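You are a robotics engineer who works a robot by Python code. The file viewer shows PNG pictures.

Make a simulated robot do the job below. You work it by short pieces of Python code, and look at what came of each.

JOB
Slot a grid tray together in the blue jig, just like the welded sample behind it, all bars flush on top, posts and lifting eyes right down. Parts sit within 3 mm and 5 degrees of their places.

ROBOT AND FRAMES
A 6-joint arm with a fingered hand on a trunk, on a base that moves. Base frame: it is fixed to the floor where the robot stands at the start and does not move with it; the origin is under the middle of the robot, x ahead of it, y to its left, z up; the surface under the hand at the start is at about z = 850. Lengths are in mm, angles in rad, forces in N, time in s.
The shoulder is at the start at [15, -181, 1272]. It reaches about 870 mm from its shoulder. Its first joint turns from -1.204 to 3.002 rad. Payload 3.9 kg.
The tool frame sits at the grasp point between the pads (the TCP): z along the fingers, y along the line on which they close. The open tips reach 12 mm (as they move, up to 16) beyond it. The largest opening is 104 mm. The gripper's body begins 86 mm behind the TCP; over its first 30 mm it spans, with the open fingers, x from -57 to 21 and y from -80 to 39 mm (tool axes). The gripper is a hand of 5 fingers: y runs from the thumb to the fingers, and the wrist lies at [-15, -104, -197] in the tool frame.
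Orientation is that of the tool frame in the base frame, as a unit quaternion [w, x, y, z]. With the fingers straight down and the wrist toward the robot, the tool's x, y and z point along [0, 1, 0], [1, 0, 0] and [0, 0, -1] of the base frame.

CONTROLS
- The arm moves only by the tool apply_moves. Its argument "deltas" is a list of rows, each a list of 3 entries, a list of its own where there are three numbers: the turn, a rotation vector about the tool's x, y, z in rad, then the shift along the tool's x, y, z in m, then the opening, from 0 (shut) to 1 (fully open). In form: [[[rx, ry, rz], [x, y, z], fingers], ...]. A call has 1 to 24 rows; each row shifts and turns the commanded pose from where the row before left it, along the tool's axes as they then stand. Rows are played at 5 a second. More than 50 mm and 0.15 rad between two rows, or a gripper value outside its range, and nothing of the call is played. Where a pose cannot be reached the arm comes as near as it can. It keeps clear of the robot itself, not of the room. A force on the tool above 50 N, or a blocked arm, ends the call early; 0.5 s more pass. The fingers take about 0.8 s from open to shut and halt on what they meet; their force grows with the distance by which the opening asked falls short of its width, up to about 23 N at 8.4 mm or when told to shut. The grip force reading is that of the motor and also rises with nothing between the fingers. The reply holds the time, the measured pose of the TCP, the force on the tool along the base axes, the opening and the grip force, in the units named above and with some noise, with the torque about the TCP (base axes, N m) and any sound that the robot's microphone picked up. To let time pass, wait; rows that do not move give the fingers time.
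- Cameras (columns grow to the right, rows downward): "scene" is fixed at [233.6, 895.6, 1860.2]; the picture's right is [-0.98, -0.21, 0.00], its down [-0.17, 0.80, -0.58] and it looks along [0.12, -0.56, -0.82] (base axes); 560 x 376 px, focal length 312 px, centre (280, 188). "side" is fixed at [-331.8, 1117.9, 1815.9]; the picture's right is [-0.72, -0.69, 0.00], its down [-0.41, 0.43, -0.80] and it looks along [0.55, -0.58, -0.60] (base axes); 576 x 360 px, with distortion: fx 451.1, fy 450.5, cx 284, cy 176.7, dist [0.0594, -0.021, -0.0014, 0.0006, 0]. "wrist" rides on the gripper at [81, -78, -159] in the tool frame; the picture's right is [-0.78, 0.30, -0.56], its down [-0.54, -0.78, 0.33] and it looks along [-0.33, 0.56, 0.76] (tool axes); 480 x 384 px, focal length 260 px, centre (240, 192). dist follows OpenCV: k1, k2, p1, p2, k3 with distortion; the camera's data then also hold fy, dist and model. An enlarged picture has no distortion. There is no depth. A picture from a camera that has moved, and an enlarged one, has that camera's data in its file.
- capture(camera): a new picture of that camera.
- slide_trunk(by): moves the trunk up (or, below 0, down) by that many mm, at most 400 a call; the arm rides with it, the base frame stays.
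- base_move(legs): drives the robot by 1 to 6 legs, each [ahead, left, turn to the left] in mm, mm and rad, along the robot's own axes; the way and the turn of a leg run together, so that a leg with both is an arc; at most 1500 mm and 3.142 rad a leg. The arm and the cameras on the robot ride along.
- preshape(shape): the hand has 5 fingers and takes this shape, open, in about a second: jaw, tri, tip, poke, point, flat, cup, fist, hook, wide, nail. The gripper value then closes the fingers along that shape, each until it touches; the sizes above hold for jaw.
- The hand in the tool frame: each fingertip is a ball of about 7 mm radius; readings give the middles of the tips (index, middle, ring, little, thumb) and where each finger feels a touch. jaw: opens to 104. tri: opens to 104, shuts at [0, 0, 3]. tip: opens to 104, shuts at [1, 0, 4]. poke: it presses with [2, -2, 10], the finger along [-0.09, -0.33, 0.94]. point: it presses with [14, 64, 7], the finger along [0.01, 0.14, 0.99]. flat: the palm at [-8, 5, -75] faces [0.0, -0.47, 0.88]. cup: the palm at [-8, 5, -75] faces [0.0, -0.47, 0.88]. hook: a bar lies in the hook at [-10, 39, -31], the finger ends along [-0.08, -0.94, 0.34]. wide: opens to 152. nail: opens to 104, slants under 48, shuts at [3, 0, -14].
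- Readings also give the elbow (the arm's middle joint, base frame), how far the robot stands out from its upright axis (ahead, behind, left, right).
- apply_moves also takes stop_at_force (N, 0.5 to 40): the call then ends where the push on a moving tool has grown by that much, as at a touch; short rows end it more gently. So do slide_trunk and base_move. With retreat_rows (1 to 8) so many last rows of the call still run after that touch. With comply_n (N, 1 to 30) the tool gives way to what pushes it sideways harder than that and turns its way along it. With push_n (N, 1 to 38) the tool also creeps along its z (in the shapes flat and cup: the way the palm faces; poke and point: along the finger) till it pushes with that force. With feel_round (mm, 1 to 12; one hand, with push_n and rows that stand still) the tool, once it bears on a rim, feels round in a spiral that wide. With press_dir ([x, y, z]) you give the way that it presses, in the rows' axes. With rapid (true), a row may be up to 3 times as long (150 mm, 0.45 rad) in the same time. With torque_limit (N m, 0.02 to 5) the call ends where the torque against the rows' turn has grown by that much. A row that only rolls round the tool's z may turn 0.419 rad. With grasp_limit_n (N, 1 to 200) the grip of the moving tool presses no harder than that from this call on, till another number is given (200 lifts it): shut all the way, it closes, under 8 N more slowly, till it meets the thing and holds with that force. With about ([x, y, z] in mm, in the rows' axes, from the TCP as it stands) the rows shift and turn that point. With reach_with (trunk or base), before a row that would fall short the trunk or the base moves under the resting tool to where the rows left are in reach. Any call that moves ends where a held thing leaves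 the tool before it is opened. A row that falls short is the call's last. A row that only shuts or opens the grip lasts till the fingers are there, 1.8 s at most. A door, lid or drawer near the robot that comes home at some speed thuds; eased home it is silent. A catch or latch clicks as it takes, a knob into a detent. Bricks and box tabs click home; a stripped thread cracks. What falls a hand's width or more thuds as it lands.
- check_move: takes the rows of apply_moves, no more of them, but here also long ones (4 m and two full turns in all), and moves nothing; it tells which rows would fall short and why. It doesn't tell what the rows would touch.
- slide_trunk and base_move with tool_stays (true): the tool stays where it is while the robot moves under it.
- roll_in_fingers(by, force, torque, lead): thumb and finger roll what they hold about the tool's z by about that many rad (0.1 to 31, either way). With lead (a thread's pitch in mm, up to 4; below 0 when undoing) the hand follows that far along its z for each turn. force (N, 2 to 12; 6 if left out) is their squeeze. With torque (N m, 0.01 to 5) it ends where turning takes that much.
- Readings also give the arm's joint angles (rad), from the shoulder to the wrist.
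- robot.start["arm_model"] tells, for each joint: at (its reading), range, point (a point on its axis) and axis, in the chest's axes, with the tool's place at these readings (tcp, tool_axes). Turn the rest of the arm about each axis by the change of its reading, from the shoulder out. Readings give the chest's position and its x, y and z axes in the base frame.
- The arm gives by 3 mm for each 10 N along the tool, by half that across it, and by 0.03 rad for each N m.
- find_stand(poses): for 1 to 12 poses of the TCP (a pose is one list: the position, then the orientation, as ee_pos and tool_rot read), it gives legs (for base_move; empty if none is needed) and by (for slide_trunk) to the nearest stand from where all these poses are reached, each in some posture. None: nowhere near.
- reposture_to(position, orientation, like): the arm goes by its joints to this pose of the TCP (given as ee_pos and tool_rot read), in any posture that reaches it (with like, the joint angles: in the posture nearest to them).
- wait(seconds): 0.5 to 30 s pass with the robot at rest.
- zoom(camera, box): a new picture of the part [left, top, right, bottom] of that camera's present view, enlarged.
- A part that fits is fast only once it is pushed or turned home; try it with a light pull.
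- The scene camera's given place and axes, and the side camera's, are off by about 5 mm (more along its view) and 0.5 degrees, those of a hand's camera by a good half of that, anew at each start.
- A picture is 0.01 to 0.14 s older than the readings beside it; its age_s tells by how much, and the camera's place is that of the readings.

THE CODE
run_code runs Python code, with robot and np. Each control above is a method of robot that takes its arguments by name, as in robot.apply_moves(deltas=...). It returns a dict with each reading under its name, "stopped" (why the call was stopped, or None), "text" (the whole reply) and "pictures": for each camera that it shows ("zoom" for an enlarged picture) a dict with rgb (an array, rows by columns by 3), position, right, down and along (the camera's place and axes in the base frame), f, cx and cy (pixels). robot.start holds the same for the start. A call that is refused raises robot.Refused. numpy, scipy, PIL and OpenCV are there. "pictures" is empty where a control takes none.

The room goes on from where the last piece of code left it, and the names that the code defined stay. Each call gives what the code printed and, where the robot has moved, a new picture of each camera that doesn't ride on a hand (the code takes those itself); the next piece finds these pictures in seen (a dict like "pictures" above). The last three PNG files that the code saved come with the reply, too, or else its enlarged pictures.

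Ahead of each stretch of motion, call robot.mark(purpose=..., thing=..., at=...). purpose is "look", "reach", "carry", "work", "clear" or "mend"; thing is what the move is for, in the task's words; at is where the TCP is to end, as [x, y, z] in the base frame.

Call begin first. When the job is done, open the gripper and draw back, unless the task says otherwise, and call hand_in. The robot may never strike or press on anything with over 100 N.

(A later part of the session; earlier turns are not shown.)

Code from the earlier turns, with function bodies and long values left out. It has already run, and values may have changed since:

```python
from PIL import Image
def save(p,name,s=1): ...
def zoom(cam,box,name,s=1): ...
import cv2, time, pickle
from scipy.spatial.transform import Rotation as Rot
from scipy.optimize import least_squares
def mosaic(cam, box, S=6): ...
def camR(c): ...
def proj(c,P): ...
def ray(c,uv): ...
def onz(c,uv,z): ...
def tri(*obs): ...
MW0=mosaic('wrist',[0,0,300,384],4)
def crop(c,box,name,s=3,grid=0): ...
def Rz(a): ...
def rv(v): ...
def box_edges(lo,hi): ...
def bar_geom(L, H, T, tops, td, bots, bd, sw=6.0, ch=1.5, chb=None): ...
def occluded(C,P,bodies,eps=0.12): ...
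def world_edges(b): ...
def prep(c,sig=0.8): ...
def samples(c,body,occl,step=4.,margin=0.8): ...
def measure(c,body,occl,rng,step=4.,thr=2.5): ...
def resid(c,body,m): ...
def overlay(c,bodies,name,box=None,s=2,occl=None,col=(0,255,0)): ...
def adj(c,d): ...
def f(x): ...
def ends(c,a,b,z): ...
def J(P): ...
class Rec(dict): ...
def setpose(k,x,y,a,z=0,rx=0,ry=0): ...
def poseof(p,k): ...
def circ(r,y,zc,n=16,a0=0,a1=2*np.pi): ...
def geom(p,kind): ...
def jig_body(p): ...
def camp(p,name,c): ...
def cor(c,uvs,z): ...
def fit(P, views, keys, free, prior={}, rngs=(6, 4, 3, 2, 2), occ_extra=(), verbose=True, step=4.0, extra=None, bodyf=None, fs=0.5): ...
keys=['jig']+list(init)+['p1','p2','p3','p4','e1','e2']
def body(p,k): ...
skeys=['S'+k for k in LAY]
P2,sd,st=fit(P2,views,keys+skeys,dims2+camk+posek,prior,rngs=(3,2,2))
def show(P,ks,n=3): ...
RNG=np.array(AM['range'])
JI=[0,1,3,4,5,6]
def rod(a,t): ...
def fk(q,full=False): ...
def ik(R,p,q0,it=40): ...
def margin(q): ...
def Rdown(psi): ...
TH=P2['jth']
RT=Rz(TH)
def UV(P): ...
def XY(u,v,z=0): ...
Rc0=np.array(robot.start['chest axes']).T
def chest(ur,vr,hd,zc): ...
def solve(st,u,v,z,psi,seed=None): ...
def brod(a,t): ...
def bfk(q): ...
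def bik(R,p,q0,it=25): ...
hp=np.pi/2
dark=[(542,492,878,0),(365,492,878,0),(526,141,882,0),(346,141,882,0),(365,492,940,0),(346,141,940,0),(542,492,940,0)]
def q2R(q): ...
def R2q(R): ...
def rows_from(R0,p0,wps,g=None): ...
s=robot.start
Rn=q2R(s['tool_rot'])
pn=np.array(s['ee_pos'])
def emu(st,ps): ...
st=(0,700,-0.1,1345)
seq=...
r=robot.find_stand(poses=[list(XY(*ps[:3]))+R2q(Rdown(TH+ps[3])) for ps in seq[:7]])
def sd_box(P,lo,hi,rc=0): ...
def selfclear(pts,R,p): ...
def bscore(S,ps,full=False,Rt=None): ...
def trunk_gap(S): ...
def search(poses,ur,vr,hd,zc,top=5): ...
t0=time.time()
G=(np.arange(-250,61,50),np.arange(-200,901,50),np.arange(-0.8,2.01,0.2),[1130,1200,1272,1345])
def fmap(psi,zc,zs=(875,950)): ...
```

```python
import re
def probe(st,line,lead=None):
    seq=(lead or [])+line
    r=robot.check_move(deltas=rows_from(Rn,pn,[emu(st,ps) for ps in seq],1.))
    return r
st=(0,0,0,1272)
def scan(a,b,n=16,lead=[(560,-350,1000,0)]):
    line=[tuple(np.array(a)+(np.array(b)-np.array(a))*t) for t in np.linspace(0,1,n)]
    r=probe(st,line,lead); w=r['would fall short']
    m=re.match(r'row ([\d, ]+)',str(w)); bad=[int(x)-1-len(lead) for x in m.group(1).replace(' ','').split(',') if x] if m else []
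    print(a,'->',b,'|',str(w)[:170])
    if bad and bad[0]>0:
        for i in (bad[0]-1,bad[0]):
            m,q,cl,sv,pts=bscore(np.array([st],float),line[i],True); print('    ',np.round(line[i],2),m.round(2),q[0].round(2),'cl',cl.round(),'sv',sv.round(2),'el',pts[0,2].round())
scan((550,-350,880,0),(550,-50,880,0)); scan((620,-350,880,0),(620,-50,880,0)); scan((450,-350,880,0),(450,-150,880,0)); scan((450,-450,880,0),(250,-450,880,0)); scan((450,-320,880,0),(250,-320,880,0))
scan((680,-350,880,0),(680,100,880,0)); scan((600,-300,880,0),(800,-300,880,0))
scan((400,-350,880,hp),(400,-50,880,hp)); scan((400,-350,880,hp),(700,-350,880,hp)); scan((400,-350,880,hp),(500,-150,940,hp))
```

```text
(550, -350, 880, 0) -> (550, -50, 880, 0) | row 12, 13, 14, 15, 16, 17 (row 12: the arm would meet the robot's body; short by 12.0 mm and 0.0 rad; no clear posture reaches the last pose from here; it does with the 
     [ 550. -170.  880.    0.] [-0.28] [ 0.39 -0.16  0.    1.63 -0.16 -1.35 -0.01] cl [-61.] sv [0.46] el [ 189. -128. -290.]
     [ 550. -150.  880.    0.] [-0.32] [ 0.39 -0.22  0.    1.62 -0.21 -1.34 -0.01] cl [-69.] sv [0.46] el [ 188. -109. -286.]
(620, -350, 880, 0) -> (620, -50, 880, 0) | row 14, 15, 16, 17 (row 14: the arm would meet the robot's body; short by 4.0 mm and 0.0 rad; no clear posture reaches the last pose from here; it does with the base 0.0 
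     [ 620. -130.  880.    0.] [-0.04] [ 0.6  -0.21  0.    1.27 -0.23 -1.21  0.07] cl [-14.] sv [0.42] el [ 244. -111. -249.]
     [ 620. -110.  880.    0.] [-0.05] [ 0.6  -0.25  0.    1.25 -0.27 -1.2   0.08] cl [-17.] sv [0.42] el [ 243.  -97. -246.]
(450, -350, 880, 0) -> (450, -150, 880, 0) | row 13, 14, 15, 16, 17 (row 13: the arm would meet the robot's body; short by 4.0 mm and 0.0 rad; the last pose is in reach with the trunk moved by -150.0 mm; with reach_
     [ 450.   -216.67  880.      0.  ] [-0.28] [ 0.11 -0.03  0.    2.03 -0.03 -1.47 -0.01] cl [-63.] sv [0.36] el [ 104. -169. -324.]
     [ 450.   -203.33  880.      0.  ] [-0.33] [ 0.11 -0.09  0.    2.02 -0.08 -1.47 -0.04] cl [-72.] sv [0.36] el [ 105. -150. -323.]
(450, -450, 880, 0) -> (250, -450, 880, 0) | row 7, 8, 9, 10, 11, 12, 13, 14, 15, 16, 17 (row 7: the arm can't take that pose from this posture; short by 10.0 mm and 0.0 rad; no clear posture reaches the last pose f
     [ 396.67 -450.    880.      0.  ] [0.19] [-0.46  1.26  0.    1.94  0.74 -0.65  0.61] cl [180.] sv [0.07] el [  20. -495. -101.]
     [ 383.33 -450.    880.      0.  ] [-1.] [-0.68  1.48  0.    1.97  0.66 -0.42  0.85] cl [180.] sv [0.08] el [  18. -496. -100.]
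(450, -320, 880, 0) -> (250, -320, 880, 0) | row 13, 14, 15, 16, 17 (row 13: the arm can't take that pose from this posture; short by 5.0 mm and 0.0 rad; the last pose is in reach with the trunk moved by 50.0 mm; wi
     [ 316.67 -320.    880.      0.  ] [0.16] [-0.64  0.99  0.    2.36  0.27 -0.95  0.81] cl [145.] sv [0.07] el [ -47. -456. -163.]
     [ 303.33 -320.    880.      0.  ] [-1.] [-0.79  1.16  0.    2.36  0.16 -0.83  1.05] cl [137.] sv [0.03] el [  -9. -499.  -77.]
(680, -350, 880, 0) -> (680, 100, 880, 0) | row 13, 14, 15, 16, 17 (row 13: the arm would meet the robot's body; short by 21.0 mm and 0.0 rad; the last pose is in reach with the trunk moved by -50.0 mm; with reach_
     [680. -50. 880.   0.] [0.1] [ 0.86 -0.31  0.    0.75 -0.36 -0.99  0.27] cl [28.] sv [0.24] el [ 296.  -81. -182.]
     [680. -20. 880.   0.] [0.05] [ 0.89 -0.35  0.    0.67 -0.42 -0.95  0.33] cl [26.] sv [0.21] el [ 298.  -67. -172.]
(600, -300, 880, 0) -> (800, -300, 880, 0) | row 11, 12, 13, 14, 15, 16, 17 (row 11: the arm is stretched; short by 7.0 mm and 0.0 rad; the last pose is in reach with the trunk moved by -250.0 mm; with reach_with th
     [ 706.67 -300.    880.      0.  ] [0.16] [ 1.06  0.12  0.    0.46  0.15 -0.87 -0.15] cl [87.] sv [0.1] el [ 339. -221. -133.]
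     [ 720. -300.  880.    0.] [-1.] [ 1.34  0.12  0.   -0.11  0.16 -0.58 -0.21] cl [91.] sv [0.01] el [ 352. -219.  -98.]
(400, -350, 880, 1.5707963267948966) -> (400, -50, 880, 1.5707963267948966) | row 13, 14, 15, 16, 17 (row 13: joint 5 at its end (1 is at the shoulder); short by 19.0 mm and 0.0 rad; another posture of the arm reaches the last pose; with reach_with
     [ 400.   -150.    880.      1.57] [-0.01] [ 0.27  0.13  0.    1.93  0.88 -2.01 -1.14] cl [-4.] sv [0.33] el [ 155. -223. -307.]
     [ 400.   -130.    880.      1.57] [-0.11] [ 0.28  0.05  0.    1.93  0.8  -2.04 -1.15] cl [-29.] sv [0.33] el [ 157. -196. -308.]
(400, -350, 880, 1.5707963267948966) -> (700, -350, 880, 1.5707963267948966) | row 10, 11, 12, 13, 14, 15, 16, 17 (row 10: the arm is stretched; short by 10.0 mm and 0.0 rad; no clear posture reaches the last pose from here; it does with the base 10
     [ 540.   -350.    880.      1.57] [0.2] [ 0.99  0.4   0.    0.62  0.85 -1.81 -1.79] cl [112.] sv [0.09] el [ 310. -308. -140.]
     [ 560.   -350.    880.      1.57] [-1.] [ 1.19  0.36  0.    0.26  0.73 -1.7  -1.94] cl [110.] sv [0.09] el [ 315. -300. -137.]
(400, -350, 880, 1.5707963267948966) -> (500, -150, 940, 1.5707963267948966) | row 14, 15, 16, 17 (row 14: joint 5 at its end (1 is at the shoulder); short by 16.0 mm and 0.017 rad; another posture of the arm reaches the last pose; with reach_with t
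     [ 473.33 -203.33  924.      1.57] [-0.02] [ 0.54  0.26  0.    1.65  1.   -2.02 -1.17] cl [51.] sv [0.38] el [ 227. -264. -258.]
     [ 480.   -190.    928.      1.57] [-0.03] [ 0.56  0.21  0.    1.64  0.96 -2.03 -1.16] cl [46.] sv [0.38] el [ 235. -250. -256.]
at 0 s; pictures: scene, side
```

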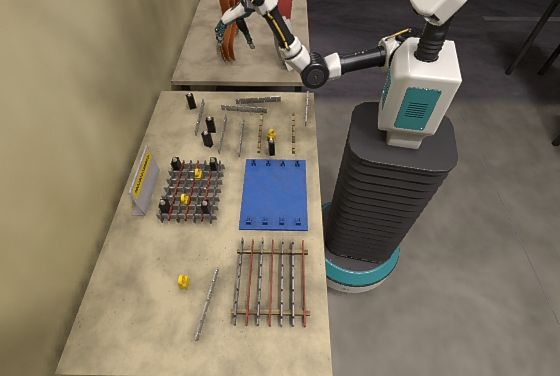

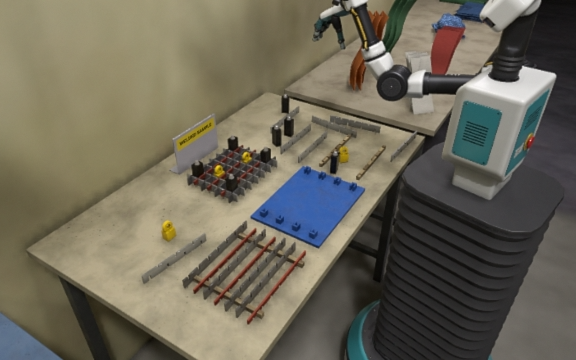

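```python
G=(np.arange(-350,61,25),np.arange(0,801,25),np.arange(-0.2,1.61,0.15),[1200,1272,1340])
def pair(a,b,h=55): return [a,b,(a[0],a[1],a[2]+h,a[3]),(b[0],b[1],b[2]+h,b[3])]
t0=time.time()
for n,a,b in [('d1',(542,492,878,0),(526,141,882,0)),('d2',(472,492,878,0),(466,141,882,0)),('d4',(365,492,878,0),(346,141,882,0)),('r3',(331,492,868,0),(376,141,885,0))]:
    print(n); search(pair(a,b),*G,top=4)
print(time.time()-t0)
```

```text
d1
   [-225.    475.      0.55 1272.  ] 0.447 [542 492 878   0]
   [-225.   500.     0.4 1200. ] 0.421 [542 492 878   0]
   [-250.    475.      0.55 1200.  ] 0.413 [542 492 878   0]
   [-225.    500.      0.55 1272.  ] 0.402 [526 141 882   0]
d2
   [-300.    450.      0.55 1200.  ] 0.455 [472 492 878   0]
   [-300.    475.      0.55 1200.  ] 0.445 [466 141 937   0]
   [-300.    425.      0.55 1200.  ] 0.443 [472 492 878   0]
   [-275.   350.     0.7 1272. ] 0.423 [472 492 878   0]
d4
   [-350.   600.     0.4 1200. ] 0.386 [346 141 937   0]
   [-350.   575.     0.4 1200. ] 0.365 [365 492 878   0]
   [-350.   300.     0.7 1272. ] 0.363 [365 492 878   0]
   [-350.    600.      0.25 1200.  ] 0.356 [346 141 882   0]
r3
   [-350.    175.      0.85 1200.  ] 0.358 [331 492 868   0]
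   [-325.    150.      0.85 1200.  ] 0.343 [331 492 923   0]
   [ -75.   775.     0.1 1340. ] 0.333 [331 492 868   0]
   [-125.   775.     0.1 1272. ] 0.326 [376 141 885   0]
46.99365520477295
at 0 s; pictures: none, as the robot has not moved
```

```python
rng_=np.random.default_rng(0)
def scoreall(S,poses):
    M=np.minimum(9.,(trunk_gap(S)-25)/100); who=np.full(len(S),-1)
    for i,ps in enumerate(poses):
        a=np.where(M>-0.4)[0]
        if len(a)==0: break
        m,_=bscore(S[a],ps); b=m<M[a]; M[a[b]]=m[b]; who[a[b]]=i
    return M,who
def opt(poses,lo=(-500,-400,-0.8,1100),hi=(70,850,1.5,1340),n=1500,gens=5,pen=None,quiet=False):
    lo=np.array(lo,float);hi=np.array(hi,float)
    S=lo+(hi-lo)*rng_.random((n,4)); keep=None
    for g in range(gens):
        M,who=scoreall(S,poses); F=M-(pen(S) if pen else 0)
        o=np.argsort(-F)[:12]; best=(S[o[0]].copy(),M[o[0]],who[o[0]])
        E=S[o]; S=np.r_[E,np.clip(E[rng_.integers(0,len(E),300)]+rng_.normal(size=(300,4))*np.array([40,50,0.12,40])*0.65**g,lo,hi)]
    if not quiet: print('  ',best[0].round(2),round(best[1],3),np.round(poses[best[2]],2))
    return best[0]
DP={1:pair((542,492,878,0),(526,141,882,0)),2:pair((472,492,878,0),(466,141,882,0)),3:pair((402,492,878,0),(406,141,882,0)),4:pair((365,492,878,0),(346,141,882,0))}
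t0=time.time()
print('all dark');opt(DP[1]+DP[4]); print('12');opt(DP[1]+DP[2]); print('34');opt(DP[3]+DP[4])
RP={1:pair((507,492,868,0),(496,141,885,0)),2:pair((436,492,868,0),(436,141,885,0)),3:pair((331,492,868,0),(376,141,885,0))}
print('red');opt(RP[1]+RP[3])
print(time.time()-t0)
def cpair(k,vp,sgn=1):
    u,v=UV([P2[k+'.x'],P2[k+'.y']]); a=P2[k+'.a']-TH
    out=[]
    for pa in (a-hp,a+hp):
        pa=(pa+np.pi)%(2*np.pi)-np.pi
        if abs(pa)<2: out.append(pair((u,v,874,pa),(436,vp,884,sgn*hp)))
    return out
for k,vp in (('c7',261),('c1',221),('c2',181),('c3',141),('c4',101),('c5',61),('c6',21)):
    for sg in(1,-1):
        for ps in cpair(k,vp,sg):
            print(k,sg,round(ps[0][3],2),end=''); opt(ps,n=1000,gens=4)
print(time.time()-t0)
```

```text
all dark
   [-234.21  477.25    0.28 1100.  ] 0.096 [365 492 878   0]
12
   [-246.68  492.52    0.46 1157.62] 0.386 [472 492 878   0]
34
   [-379.39  445.82    0.51 1100.  ] 0.435 [365 492 878   0]
red
   [-290.61  471.18    0.43 1100.  ] 0.154 [331 492 868   0]
18.307106971740723
c7 1 -0.15   [-111.85  601.93    0.41 1284.63] 0.38 [632.66 566.72 874.    -0.15]
c7 -1 -0.15   [ -88.95  815.39    0.35 1339.66] 0.468 [632.66 566.72 874.    -0.15]
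c1 1 -0.0   [-209.06  -11.84    0.87 1322.71] 0.489 [ 592.32 -153.57  874.     -0.  ]
c1 -1 -0.0   [-125.82  152.96    0.41 1340.  ] 0.104 [436.   221.   939.    -1.57]
c2 1 -0.03   [-123.98 -271.69    1.23 1326.19] 0.495 [436.   181.   884.     1.57]
c2 -1 -0.03   [-105.35   29.85    0.54 1316.47] 0.011 [436.   181.   939.    -1.57]
c3 1 -0.01   [ -30.23 -394.41    1.2  1294.83] 0.39 [436.   141.   884.     1.57]
c3 -1 -0.01   [   9.63 -130.18    0.67 1326.25] -0.07 [436.   141.   939.    -1.57]
c4 1 -1.66   [ -25.53  132.18    0.6  1338.77] 0.378 [ 597.05 -334.11  874.     -1.66]
c4 1 1.48   [-105.77 -346.72    0.97 1292.08] 0.392 [436.   101.   939.     1.57]
c4 -1 -1.66   [ -84.15  -60.79    0.56 1340.  ] 0.024 [436.   101.   939.    -1.57]
c4 -1 1.48   [ -73.32 -105.81    0.55 1282.13] -0.05 [436.   101.   939.    -1.57]
c5 1 -1.45   [ -21.68  176.75    0.39 1340.  ] 0.431 [ 532.05 -401.1   874.     -1.45]
c5 1 1.69   [-146.48 -307.22    0.83 1279.8 ] 0.376 [ 532.05 -401.1   929.      1.69]
c5 -1 -1.45   [-130.75  -22.19    0.39 1309.41] 0.07 [436.    61.   939.    -1.57]
c5 -1 1.69   [ -64.9   -89.14    0.53 1340.  ] -0.012 [436.    61.   939.    -1.57]
c6 1 -0.08   [-173.11  -55.24    0.29 1340.  ] 0.313 [436.    21.   939.     1.57]
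c6 -1 -0.08   [-184.21  287.39    0.18 1324.08] 0.316 [436.    21.   939.    -1.57]
52.7447292804718
at 0 s; pictures: none, as the robot has not moved
```

```python
for i in range(4):
    r=robot.capture(camera='wrist'); p=r['pictures']['wrist']; print(p['position'],np.array2string(p['right'],precision=5),p['age_s'])
print(r.keys(), r['text'])
ZC=1272
LO=(-500,-400,-0.8,ZC);HI=(60,850,1.5,ZC)
for n,ps in [('1',DP[1]),('12',DP[1]+DP[2]),('2',DP[2]),('34',DP[3]+DP[4]),('3',DP[3]),('4',DP[4])]:
    print(n,end=''); opt(ps,LO,HI,n=800,gens=5)
for zc in (1200,):
  for n,ps in [('12',DP[1]+DP[2]),('34',DP[3]+DP[4])]:
    print(n,end=''); opt(ps,LO[:3]+(zc,),HI[:3]+(zc,),n=800,gens=5)
```

```text
[ 526.3   -4.7 1424.1] [ 0.2967 -0.7759  0.5568] 0.053
[ 526.3   -4.7 1424.1] [ 0.2967 -0.7759  0.5568] 0.053
[ 526.3   -4.7 1424.1] [ 0.2967 -0.7759  0.5568] 0.053
[ 526.3   -4.7 1424.1] [ 0.2967 -0.7759  0.5568] 0.053
dict_keys(['stopped', 'text', 'taken', 'pictures']) taken
1   [-224.83  465.65    0.57 1272.  ] 0.45 [542 492 878   0]
12   [-244.33  484.54    0.57 1272.  ] 0.297 [472 492 878   0]
2   [-295.54  452.35    0.61 1272.  ] 0.458 [472 492 878   0]
34   [-368.63  458.53    0.57 1272.  ] 0.343 [365 492 878   0]
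3   [-365.09  424.82    0.65 1272.  ] 0.459 [402 492 878   0]
4   [-402.57  472.95    0.57 1272.  ] 0.455 [365 492 878   0]
12   [-250.44  489.32    0.51 1200.  ] 0.359 [472 492 878   0]
34   [-380.05  451.31    0.53 1200.  ] 0.406 [402 492 878   0]
at 0 s; pictures: none, as the robot has not moved
```

```python
W=dict(P2)   # world model
cur=dict(robot.start); LOG=[]
def upd(r,tag='',quiet=False):
    global cur
    cur=r; LOG.append((tag,{k:v for k,v in r.items() if k!='pictures'}))
    if not quiet:
        R=q2R(r['tool_rot']); e=Rot.from_matrix(R@Rdown(TH).T).as_rotvec()@RT
        print(tag,'t',r['t'],'uvz',UV(r['ee_pos']).round(1),'rot',e.round(3),'F',UV(r['force']).round(1),'w',r['gripper_width'],r['grasp_force'],'stop:',r['stopped'])
    return r
def tool(): return q2R(cur['tool_rot']),np.array(cur['ee_pos'],float)
def stand_now():
    x,y,h=cur['robot x, y, heading']; u,v=UV([x,y]); return np.array([u,v,h-TH,cur['chest position'][2]])
def drive(st,**kw):
    x,y,h=cur['robot x, y, heading']; tgt=XY(st[0],st[1]); dth=st[2]+TH-h
    d=Rz(-h-dth/2)@(tgt-[x,y,0]); d*= (dth/2)/np.sin(dth/2) if abs(dth)>1e-6 else 1
    r=upd(robot.base_move(legs=[[float(d[0]),float(d[1]),float(dth)]],**kw),'base'); print('  stand',stand_now().round(3)); return r
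def path(wps,g0,vmax=40.,wmax=0.12,blend=25.,start=None,acc=14.):
    # wps: (R,p,g); rounded corners, eased speed; returns poses, one for each row
    R0,p0=start or tool(); K=[(R0,p0,g0)]+list(wps)
    seg=[max(np.linalg.norm(b[1]-a[1]),Rot.from_matrix(a[0].T@b[0]).magnitude()*vmax/wmax,1e-3) for a,b in zip(K[:-1],K[1:])]
    S=np.r_[0,np.cumsum(seg)]
    def at(s):
        s=min(max(s,0),S[-1]); i=min(np.searchsorted(S,s,side='right')-1,len(seg)-1); t=(s-S[i])/seg[i]; a,b=K[i],K[i+1]
        return a[0]@rv(t*Rot.from_matrix(a[0].T@b[0]).as_rotvec()),a[1]+t*(b[1]-a[1]),a[2]+t*(b[2]-a[2])
    L=S[-1]; n=1
    while True:
        i=np.arange(n); v=np.minimum(vmax,acc*np.minimum(i+0.8,n-i-0.4))
        if v.sum()>=L: break
        n+=1
    ss=np.cumsum(v)/v.sum()*L; out=[]
    for s in ss:
        b=min(blend,s,L-s); sm=[at(s+b*t) for t in np.linspace(-1,1,9)]; c=at(s)
        out.append((c[0]@rv(np.mean([Rot.from_matrix(c[0].T@x[0]).as_rotvec() for x in sm],0)),np.mean([x[1] for x in sm],0),c[2]))
    return out
GC=1.0
def play(poses,tag='',check=True,start=None,**kw):
    global GC
    R0,p0=start or tool(); rows=rows_from(R0,p0,poses)
    assert len(rows)<=24,len(rows)
    if check:
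        c=robot.check_move(deltas=rows); w=c.get('would fall short')
        if w and str(w).startswith('row'): raise RuntimeError(c['text'])
    r=robot.apply_moves(deltas=rows,**kw); GC=poses[-1][2]
    upd(r,tag); R,p=tool(); print('   n',len(rows),'miss',UV(p-poses[-1][1]).round(2),(Rot.from_matrix(R@poses[-1][0].T).as_rotvec()@RT).round(4))
    return r
def go(wps,tag='',vmax=40.,wmax=0.12,blend=25.,acc=14.,**kw):
    return play(path(wps,GC,vmax,wmax,blend,acc=acc),tag,**kw)
def mark(purpose,thing,p): robot.mark(purpose=purpose,thing=thing,at=[float(x) for x in p])
def op(w): return w/104.
def bar_grasp(k,off,depth,side=1):
    R,t=poseof(W,k); H=16 if k[0]=='r' else 30
    Rt=Rdown(W[k+'.a']-side*hp); return Rt,t+R@[0,0,H-depth]+Rt[:,0]*off
UP=np.array([0,0,1.])
Rg,pg=bar_grasp('d1',5.5,7); print(pg)
mark('reach','first dark long bar',pg)
drive((-244,485,0.57))
print(cur['text'])
```

```text
[437.492 591.033 878.516]
base t 4.0 uvz [ 307.1  745.6 1264.5] rot [0.003 0.003 0.566] F [-0.5 -0.   0.3] w 103.4 0.1 stop: None
  stand [-250.881  496.43     0.572 1272.2  ]
t: 4.0
ee_pos: [160.3, 790.3, 1264.5]
tool_rot: [-0.002, 0.396, 0.918, 0.0]
force: [-0.5, -0.1, 0.3]
ft_torque: [0.02, 0.03, 0.01]
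gripper_width: 103.4
grasp_force: 0.1
shape: jaw
fingertips: [[5.9, 58.3, 2.9], [-10.9, 59.1, 4.1], [-28.0, 58.9, -0.1], [-42.9, 56.9, -19.5], [0.2, -59.3, 1.6]]
joint angles: [1.302, -0.337, 0.0, 1.342, -0.295, -1.99, 0.084]
elbow: [-54.0, 611.3, 1211.4]
trunk travel left (down, up): [-375.0, 82.0]
robot x, y, heading: [-340.4, 439.9, 0.763]
stands out: [681.0, 289.0, 287.0, 284.0]
chest position: [-352.7, 421.8, 1272.2]
chest axes: [[0.7249, 0.6886, -0.0214], [-0.6887, 0.7251, 0.0022], [0.017, 0.0132, 0.9998]]
at 4 s; pictures: scene, side
```

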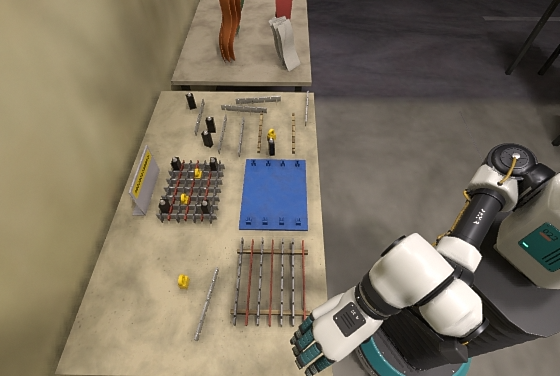

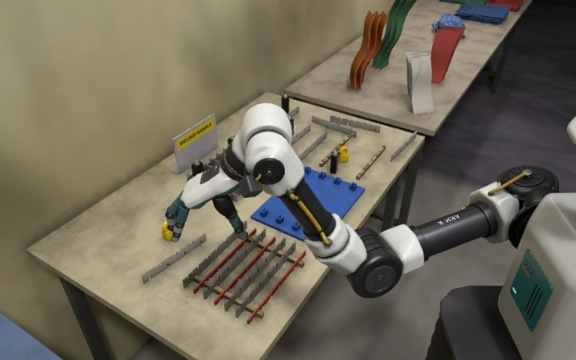

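```python
def mosaic(cam,box,S=6,ov=4):
    base=robot.start['pictures'][cam]
    H,Wd=base['rgb'].shape[:2]
    tw,th=Wd/S,H/S
    l,t,rr,b=[int(x) for x in box]
    nx=max(1,int(np.ceil((rr-l-ov)/(tw-ov)))); ny=max(1,int(np.ceil((b-t-ov)/(th-ov))))
    F=base['f']*S
    ow,oh=int((rr-l)*S),int((b-t)*S)
    cx=(base['cx']-l)*S; cy=(base['cy']-t)*S
    out=np.zeros((oh,ow,3),np.float32); wt=np.zeros((oh,ow),np.float32)
    xs=np.linspace(l,rr-tw,nx) if nx>1 else [(l+rr-tw)/2]; ys=np.linspace(t,b-th,ny) if ny>1 else [(t+b-th)/2]
    for y0 in ys:
        for x0 in xs:
            x0=min(max(x0,0),Wd-tw); y0=min(max(y0,0),H-th)
            bx=[int(round(x0)),int(round(y0)),int(round(x0+tw)),int(round(y0+th))]
            p=robot.zoom(camera=cam,box=bx)['pictures']['zoom']
            s=F/p['f']
            M=np.array([[s,0,cx-s*p['cx']+0.5*s-0.5],[0,s,cy-s*p['cy']+0.5*s-0.5]])
            h,w=p['rgb'].shape[:2]
            m=np.minimum(np.minimum(np.arange(w),np.arange(w)[::-1])[None,:],np.minimum(np.arange(h),np.arange(h)[::-1])[:,None]).astype(np.float32)
            m=np.clip(m-1,0.01,20)
            im=cv2.warpAffine(p['rgb'].astype(np.float32),M,(ow,oh),flags=cv2.INTER_CUBIC,borderMode=cv2.BORDER_REPLICATE)
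            mm=cv2.warpAffine(m,M,(ow,oh))
            out+=im*mm[...,None]; wt+=mm
    out=np.clip(out/np.maximum(wt,1e-6)[...,None],0,255).astype(np.uint8)
    c=dict(rgb=out,position=p['position'],right=p['right'],down=p['down'],along=p['along'],f=F,cx=cx,cy=cy,cam=cam,tool=tool(),tips=np.array(cur['fingertips']),reading={k:v for k,v in cur.items() if k!='pictures'})
    prep(c); return c
def wshot(S=3): return mosaic('wrist',[0,0,472,376],S)
WA=wshot(); 
go([(Rg,pg+UP*110,op(30)),(Rg,pg+UP*42,op(20))],'hover',vmax=45)
WB=wshot(); save(WA,'a.png'); save(WB,'b.png'); print(cur['text'])
```

```text
hover t 8.2 uvz [540.2 499.7 923.2] rot [0.    0.    0.001] F [-0.7 -0.2  0.2] w 18.7 0.0 stop: None
   n 15 miss [-1.39  2.27  2.68] [0.    0.    0.001]
t: 8.2
ee_pos: [435.7, 593.0, 923.2]
tool_rot: [0.0, 0.636, 0.771, 0.0]
force: [-0.7, -0.3, 0.2]
ft_torque: [0.01, 0.0, 0.0]
gripper_width: 18.7
grasp_force: 0.0
shape: jaw
fingertips: [[6.7, 17.0, 3.7], [-10.6, 16.7, 3.3], [-26.6, 18.9, -0.7], [-42.6, 18.5, -12.3], [0.0, -17.7, 3.1]]
joint angles: [0.908, 0.244, 0.0, 0.817, -0.11, -1.122, 0.44]
elbow: [47.9, 443.0, 1090.5]
joints allow a turn about the tool's z of: [0.524, -0.873]
trunk travel left (down, up): [-375.0, 82.0]
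robot x, y, heading: [-340.5, 439.9, 0.763]
stands out: [714.0, 289.0, 287.0, 491.0]
chest position: [-353.1, 419.9, 1271.9]
chest axes: [[0.7249, 0.6885, -0.0211], [-0.6886, 0.7251, 0.0028], [0.0172, 0.0125, 0.9998]]
at 8 s; pictures: scene, side, a.png, b.png
```

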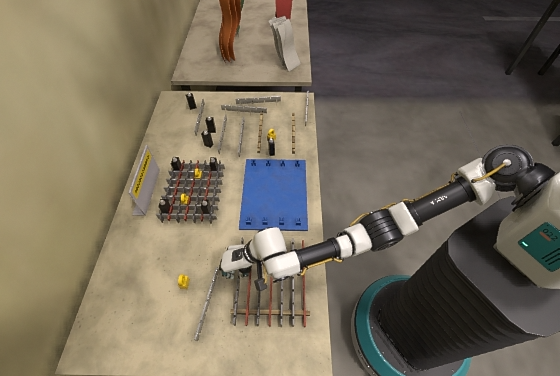

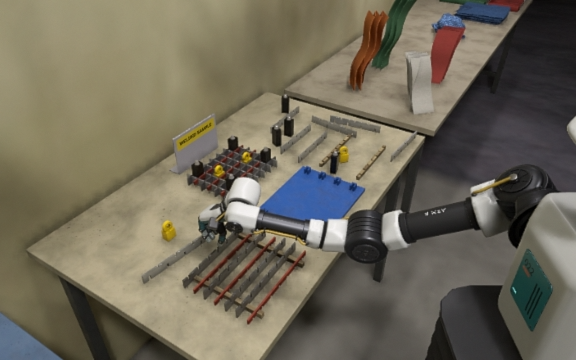

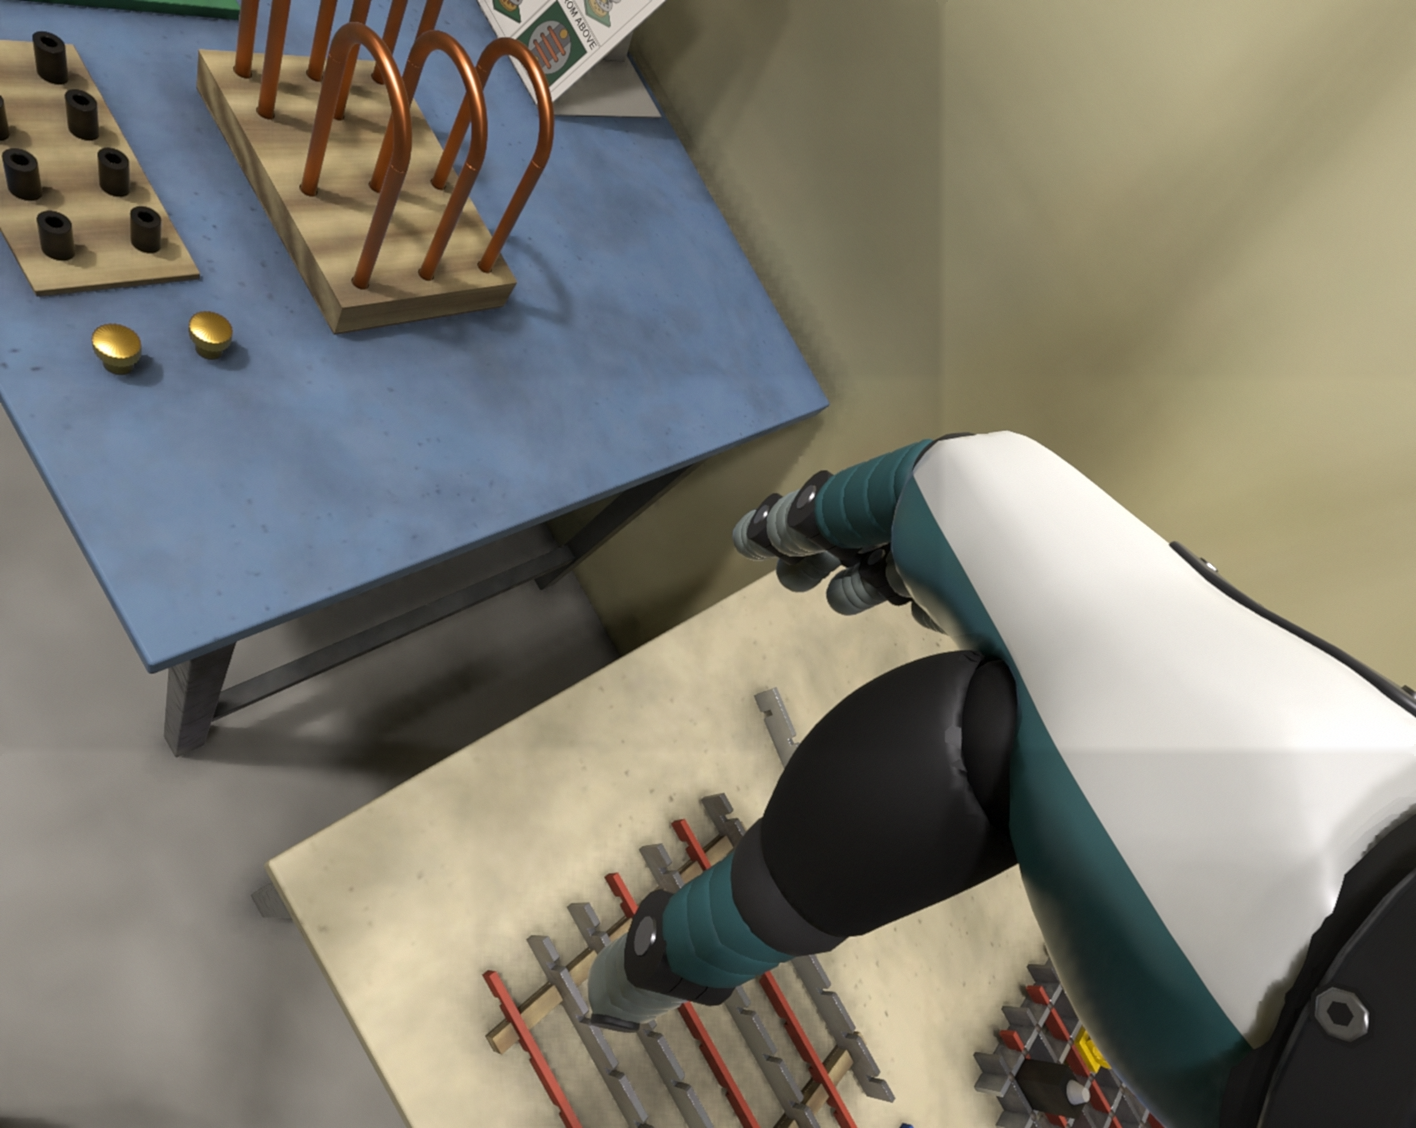

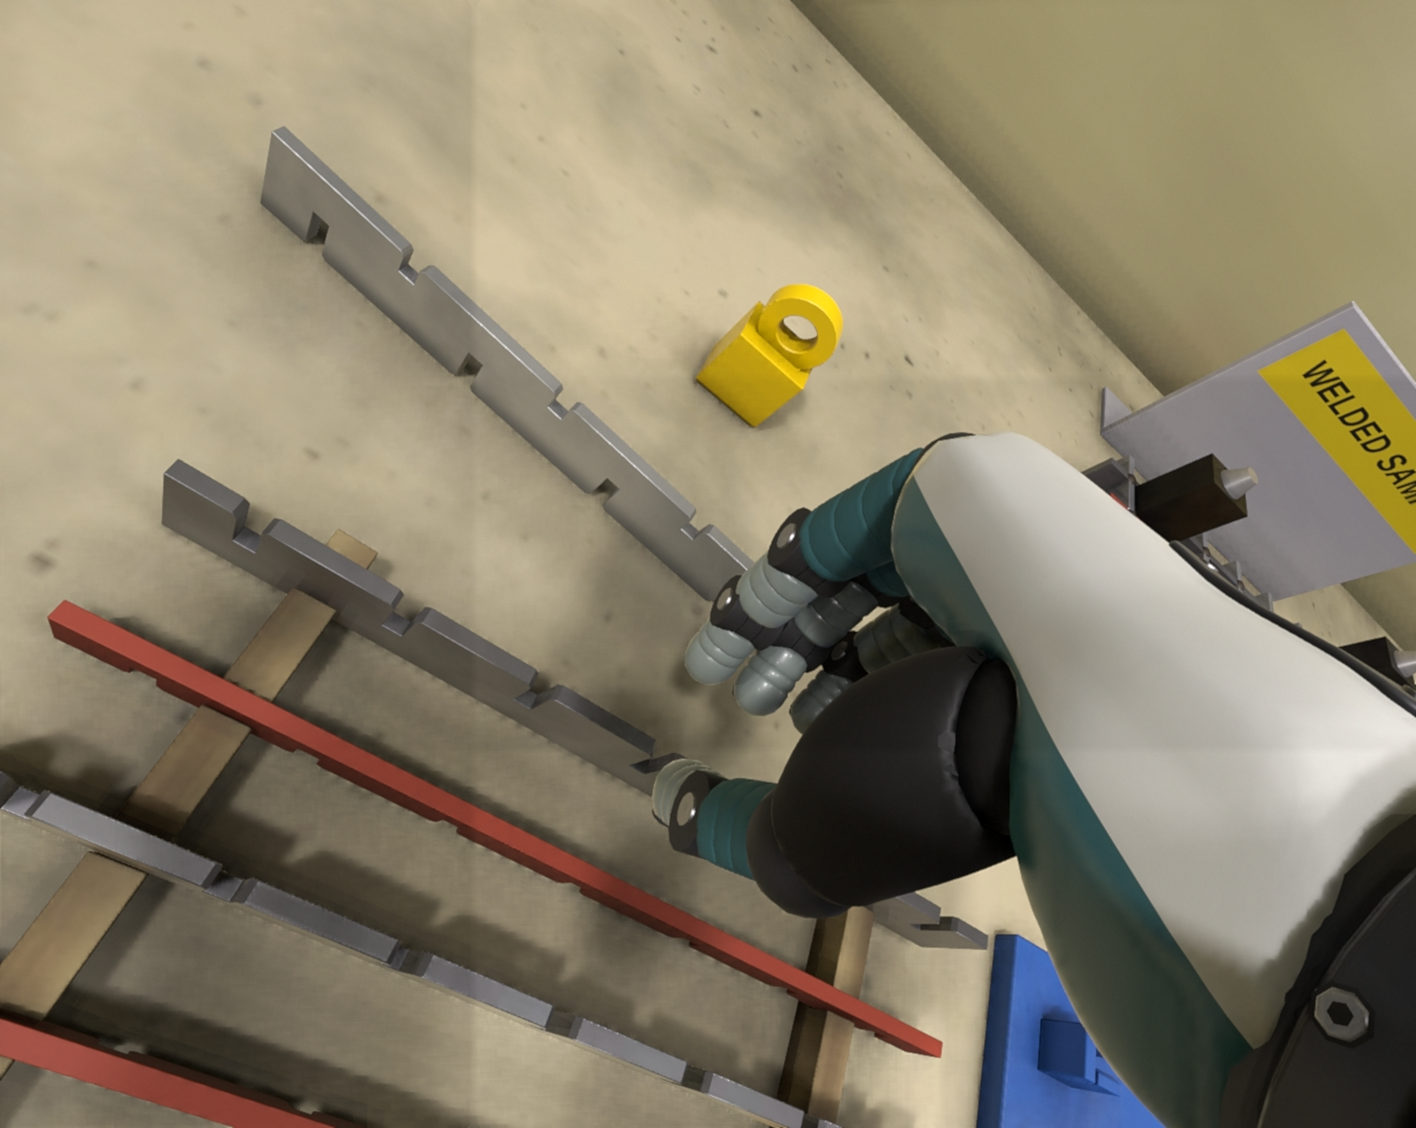

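```python
def handmask(c):
    S=c['f']/260.1; k=S/3; m=np.ones(c['rgb'].shape[:2],np.uint8)
    off=np.array([c['cx']-240*S,c['cy']-192*S])
    poly=np.array([(925,425),(1015,420),(1180,530),(1460,690),(1460,1170),(1160,1170),(1040,985),(1005,880),(830,960),(745,900),(735,830),(770,740),(840,670),(880,520)])*k+off
    cv2.fillPoly(m,[poly.astype(np.int32)],0)
    R,p=c['tool']; uv=proj(c,c['tips']@R.T+p)
    kn=np.array([(900,490),(930,560),(960,620),(980,680),(780,850)])*k+off
    for i,(a,b) in enumerate(zip(uv,kn)):
        cv2.line(m,tuple(int(x) for x in a),tuple(int(x) for x in b),0,int(88*k))
        mid=(a+b)/2+(np.array([-22,-28]) if i<4 else np.array([-15,25]))*k
        cv2.fillConvexPoly(m,np.array([a,mid,b],np.int32),0); cv2.line(m,tuple(int(x) for x in a),tuple(int(x) for x in mid),0,int(84*k)); cv2.line(m,tuple(int(x) for x in mid),tuple(int(x) for x in b),0,int(100*k))
    c['mask']=m>0; return c
MW0['tool']=(q2R(robot.start['tool_rot']),np.array(robot.start['ee_pos'])); MW0['tips']=np.array(robot.start['fingertips'])
for c in (WA,WB): handmask(c)
for n in('wa','wb'):
    for i in range(6): W[n+'.%d'%i]=0.
def ck(n): return [n+'.%d'%i for i in range(6)]
vw=[(lambda p:camp(p,'wa',WA),None),(lambda p:camp(p,'wb',WB),None)]
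W2,sd,st=fit(W,vw,keys+skeys,ck('wa')+ck('wb'),rngs=(16,12,8,5,3,2))
for n,c in(('w0',MW0),('wa',WA),('wb',WB)):
    d=np.array([W2[k] for k in ck(n)]); R=c['tool'][0]
    print(n,'world',d[:3].round(2),d[3:].round(4),'tool',(d[:3]@R).round(2),(d[3:]@R).round(4))
print({k:v for k,v in st.items()})
im=overlay(camp(W2,'wb',WB),[body(W2,k) for k in keys+skeys],None,None,1); im[~WB['mask']]//=2
R,p=WB['tool']; uv=proj(WB,WB['tips']@R.T+p); print(uv)
im=im.copy()
for t,a in zip(WB['tips']@R.T+p,uv): cv2.circle(im,(int(a[0]),int(a[1])),int(7*WB['f']/np.linalg.norm(t-WB['position'])),(255,255,0),1)
Image.fromarray(im).save('a.png')
```

```text
w0 world [ 0.02 -0.66 -0.42] [-0.002  0.002  0.003] tool [-0.66  0.02  0.42] [ 0.002 -0.002 -0.003]
wa world [-1.62  0.27 -0.2 ] [-0.001  0.     0.004] tool [ 1.31 -1.    0.21] [ 0.001 -0.001 -0.004]
wb world [-0.27  1.48 -1.69] [-0.002 -0.001  0.005] tool [1.51 0.02 1.69] [-0.001 -0.002 -0.005]
{(0, 'd1'): (167, 196, 0.25), (0, 'd2'): (133, 158, 0.16), (0, 'd3'): (101, 116, 0.18), (0, 'd4'): (105, 124, 0.39), (0, 'r1'): (155, 180, 0.17), (0, 'r2'): (123, 131, 0.24), (0, 'r3'): (98, 108, 0.14), (0, 'c7'): (53, 54, 0.19), (0, 'Sd2'): (10, 10, 0.28), (0, 'Sd3'): (47, 52, 0.27), (0, 'Sd4'): (47, 54, 0.3), (0, 'Sr2'): (103, 104, 0.41), (0, 'Sr3'): (33, 34, 0.3), (0, 'Sc4'): (9, 9, 0.12), (0, 'Sc5'): (9, 9, 0.31), (0, 'Sc6'): (24, 24, 0.35), (0, 'Sc7'): (86, 94, 0.32), (0, 'Sp3'): (40, 50, 0.1), (0, 'Se1'): (5, 6, 0.65), (1, 'jig'): (63, 64, 0.58), (1, 'd1'): (158, 170, 0.19), (1, 'd2'): (160, 180, 0.49), (1, 'r1'): (248, 263, 0.17), (1, 'r2'): (48, 51, 0.36), (1, 'c7'): (191, 197, 0.48), (1, 'e1'): (147, 149, 0.52), (1, 'Sd1'): (20, 20, 0.18), (1, 'Sc5'): (4, 5, 0.59), (1, 'Sc7'): (23, 23, 0.44), (1, 'Sp2'): (9, 9, 0.4), (1, 'Sp4'): (43, 49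, 0.11)}
[[699.642 649.353]
 [751.186 682.702]
 [807.263 701.358]
 [879.502 722.487]
 [677.711 784.672]]
at 8 s; pictures: a.png
```

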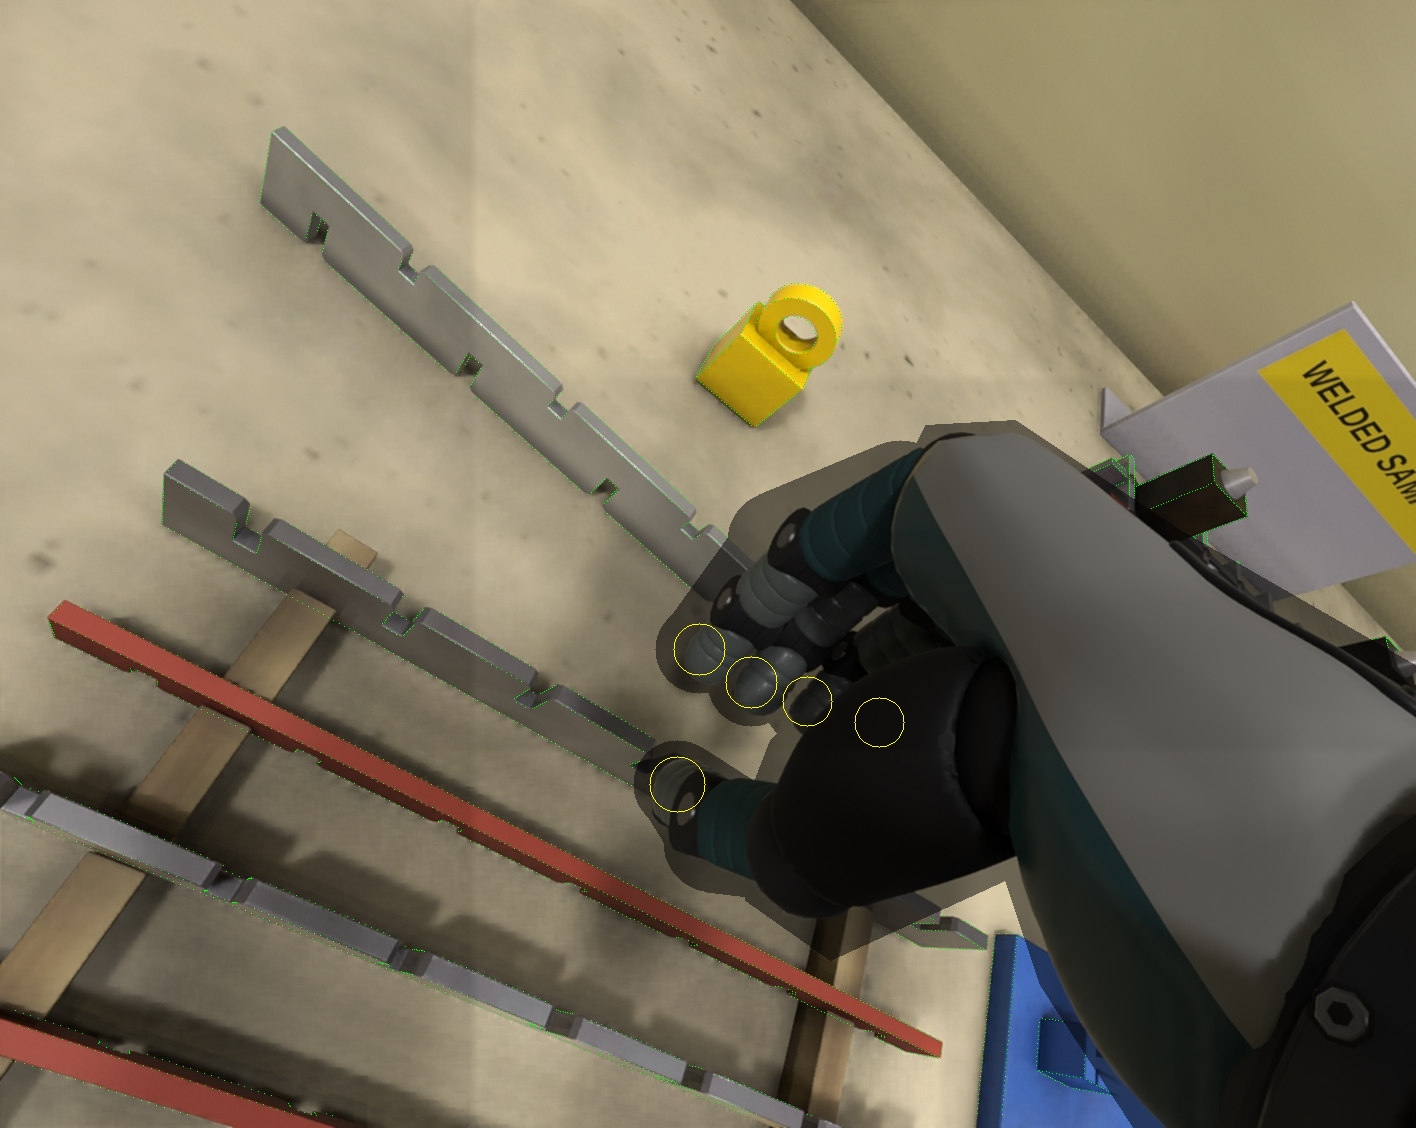

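```python
def tipfit(c,i,a0,a1,guess=(9,8),r=7.):
    R,p=c['tool']; P=c['tips'][i]@R.T+p; uv=proj(c,P)[0]; k=c['f']/780.3
    d=P-c['position']; D=np.linalg.norm(d); d/=D
    e1=np.cross(camR(c)[1],d); e1/=np.linalg.norm(e1); e2=np.cross(d,e1)
    A=np.radians(np.linspace(a0,a1,25)); dirs=np.cos(A)[:,None]*e1+np.sin(A)[:,None]*e2
    x=np.array([guess[0]*D/780,guess[1]*D/780,r])
    for rng in(1.5,1,0.6):
        o=np.arange(-rng-.2,rng+.21,0.05); Q=P+x[0]*e1+x[1]*e2+dirs[:,None,:]*(x[2]+o)[None,:,None]
        q=proj(c,Q.reshape(-1,3)).reshape(len(A),len(o),2)-0.5
        pr=cv2.remap(c['g'],q[...,0].astype(np.float32),q[...,1].astype(np.float32),cv2.INTER_LINEAR)
        gr=np.linalg.norm(pr[:,8:]-pr[:,:-8],axis=2); off=o[4:-4][gr.argmax(1)]
        s=least_squares(lambda y:np.r_[y[0]*np.cos(A)+y[1]*np.sin(A)+y[2]-off,(x[2]+y[2]-r)*0.5],[0,0,0],loss='soft_l1',f_scale=0.1); x=x+s.x
    return (x[0]*e1+x[1]*e2)@R,x[2],d@R,np.std(s.fun)
for n,c,L in(('wb',WB,[(0,50,220),(1,30,200),(2,110,210),(4,170,290)]),('wa',WA,[(0,70,240),(1,50,190),(2,70,220),(4,160,250)])):
    for i,a0,a1 in L: print(n,i,tipfit(c,i,a0,a1,guess=(9,8) if i<4 else (5,4)))
crop(WB,(620,560,900,880),'a.png',4,20)
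```

```text
wb 0 (array([-3.491, -1.04 , -0.967]), np.float64(6.894438761113904), array([-0.363,  0.473,  0.802]), np.float64(0.14637369450093574))
wb 1 (array([-2.677, -0.826, -1.013]), np.float64(6.911074924753507), array([-0.435,  0.457,  0.776]), np.float64(0.20097757428585622))
wb 2 (array([-3.23 , -1.924, -0.992]), np.float64(7.006043139373332), array([-0.498,  0.456,  0.737]), np.float64(0.17784967750609565))
wb 4 (array([-1.656, -0.691, -0.559]), np.float64(7.209015530713744), array([-0.421,  0.321,  0.849]), np.float64(0.2185041898723912))
wa 0 (array([-3.507, -3.357,  1.138]), np.float64(6.226421661854167), array([-0.339,  0.6  ,  0.725]), np.float64(0.33502533720527516))
wa 1 (array([-4.085,  0.314, -2.573]), np.float64(7.938794899834762), array([-0.4  ,  0.584,  0.707]), np.float64(0.40242782844841335))
wa 2 (array([-3.223, -0.241, -2.015]), np.float64(8.714334417031871), array([-0.465,  0.572,  0.676]), np.float64(0.4710393049530177))
wa 4 (array([-1.323,  1.651, -0.844]), np.float64(7.391351628220276), array([-0.45 ,  0.094,  0.888]), np.float64(0.19776716436228117))
at 8 s; pictures: a.png
```

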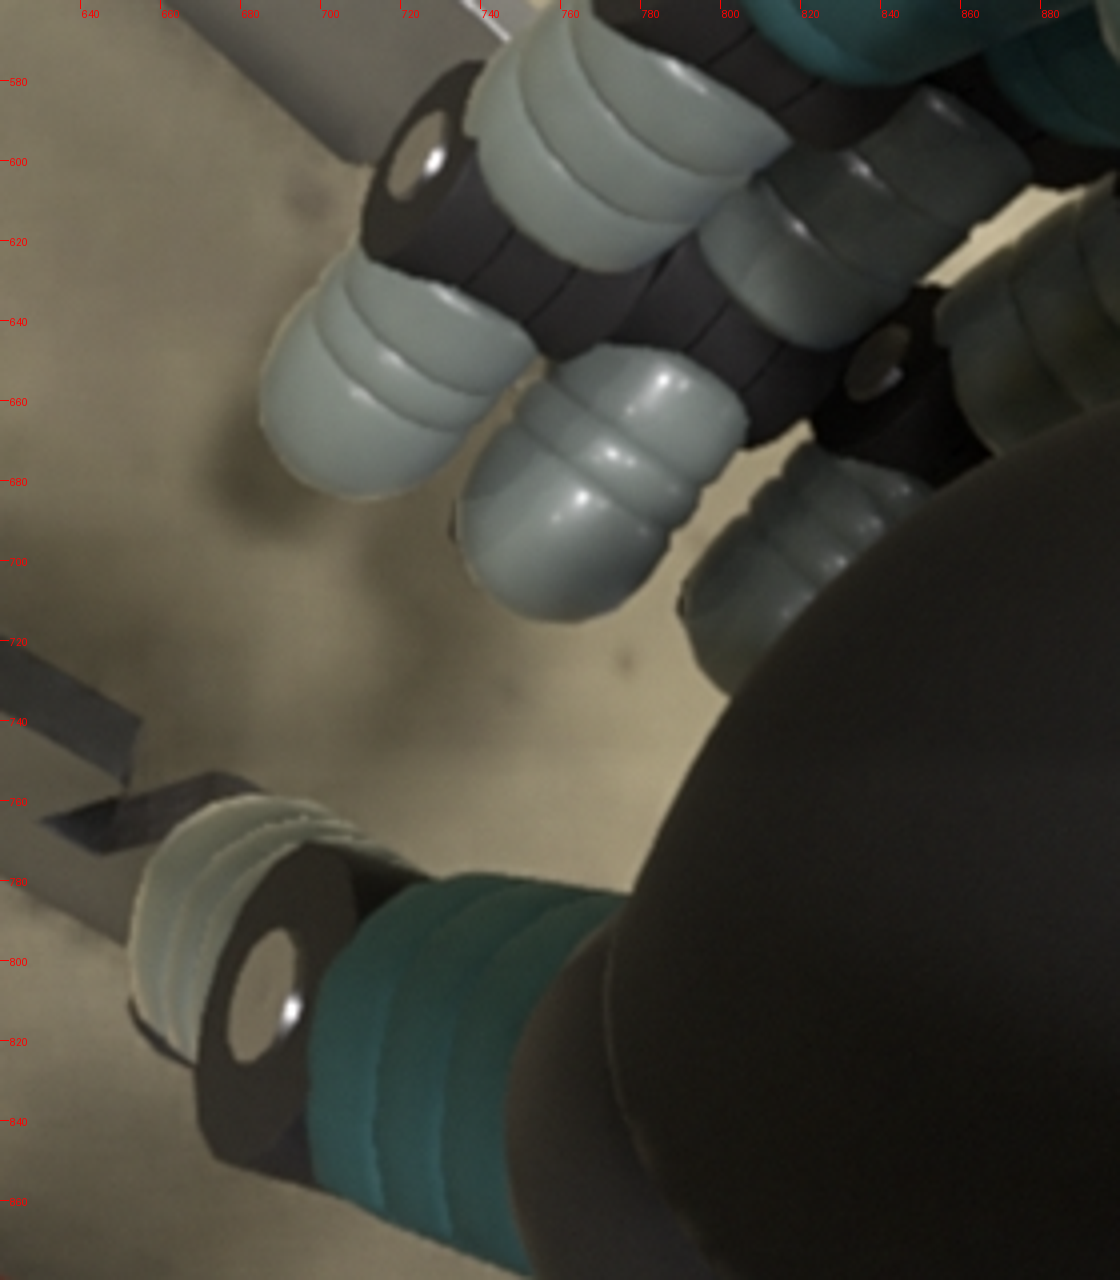

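```python
pg2=pg+Rg[:,0]*0.8
go([(Rg,pg2+UP*20,op(20)),(Rg,pg2,op(20))],'down',vmax=16,acc=6,blend=8)
R,p=tool(); print('err',UV(p-pg2))
if np.linalg.norm(p-pg2)<2.0:
    r=upd(robot.apply_moves(deltas=[[[0,0,0],[0,0,0],0.]]),'close'); GC=0.; print(r['text'])
    WC=handmask(wshot()); save(WC,'a.png')
```

```text
down t 9.7 uvz [540.3 498.7 879.3] rot [0.    0.    0.001] F [ 0.5  0.3 -0.3] w 18.7 0.1 stop: None
   n 6 miss [-1.28  0.43  0.78] [0.    0.    0.001]
err [-1.282  0.432  0.784]
close t 10.8 uvz [542.5 499.1 878.7] rot [-0.001  0.002  0.002] F [ 2.6 -0.9  1.7] w 0.0 23.4 stop: None
t: 10.8
ee_pos: [438.1, 592.9, 878.7]
tool_rot: [0.0, 0.636, 0.772, -0.001]
force: [2.7, -0.4, 1.7]
mean force: [0.64, 0.13, 0.44]
ft_torque: [-0.07, -0.06, 0.06]
gripper_width: 0.0
grasp_force: 23.4
shape: jaw
fingertips: [[7.6, 4.2, 4.7], [-10.6, 6.1, 3.7], [-28.6, 4.6, 2.4], [-42.5, 3.4, -12.3], [0.0, -9.5, 3.1]]
touch: [[8.1, 1.2, 5.3], [-10.9, 0.9, 3.8], [-28.6, 0.8, 2.2], -, [-0.9, -3.9, 2.6]]
joint angles: [0.913, 0.236, 0.0, 0.661, -0.131, -0.972, 0.464]
elbow: [43.6, 446.3, 1092.9]
joints allow a turn about the tool's z of: [0.349, -0.698]
trunk travel left (down, up): [-375.0, 82.0]
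robot x, y, heading: [-340.4, 439.9, 0.763]
stands out: [712.0, 289.0, 287.0, 489.0]
chest position: [-352.5, 420.7, 1271.4]
chest axes: [[0.7249, 0.6885, -0.0215], [-0.6887, 0.7251, 0.003], [0.0176, 0.0126, 0.9998]]
at 11 s; pictures: scene, side, a.png
```

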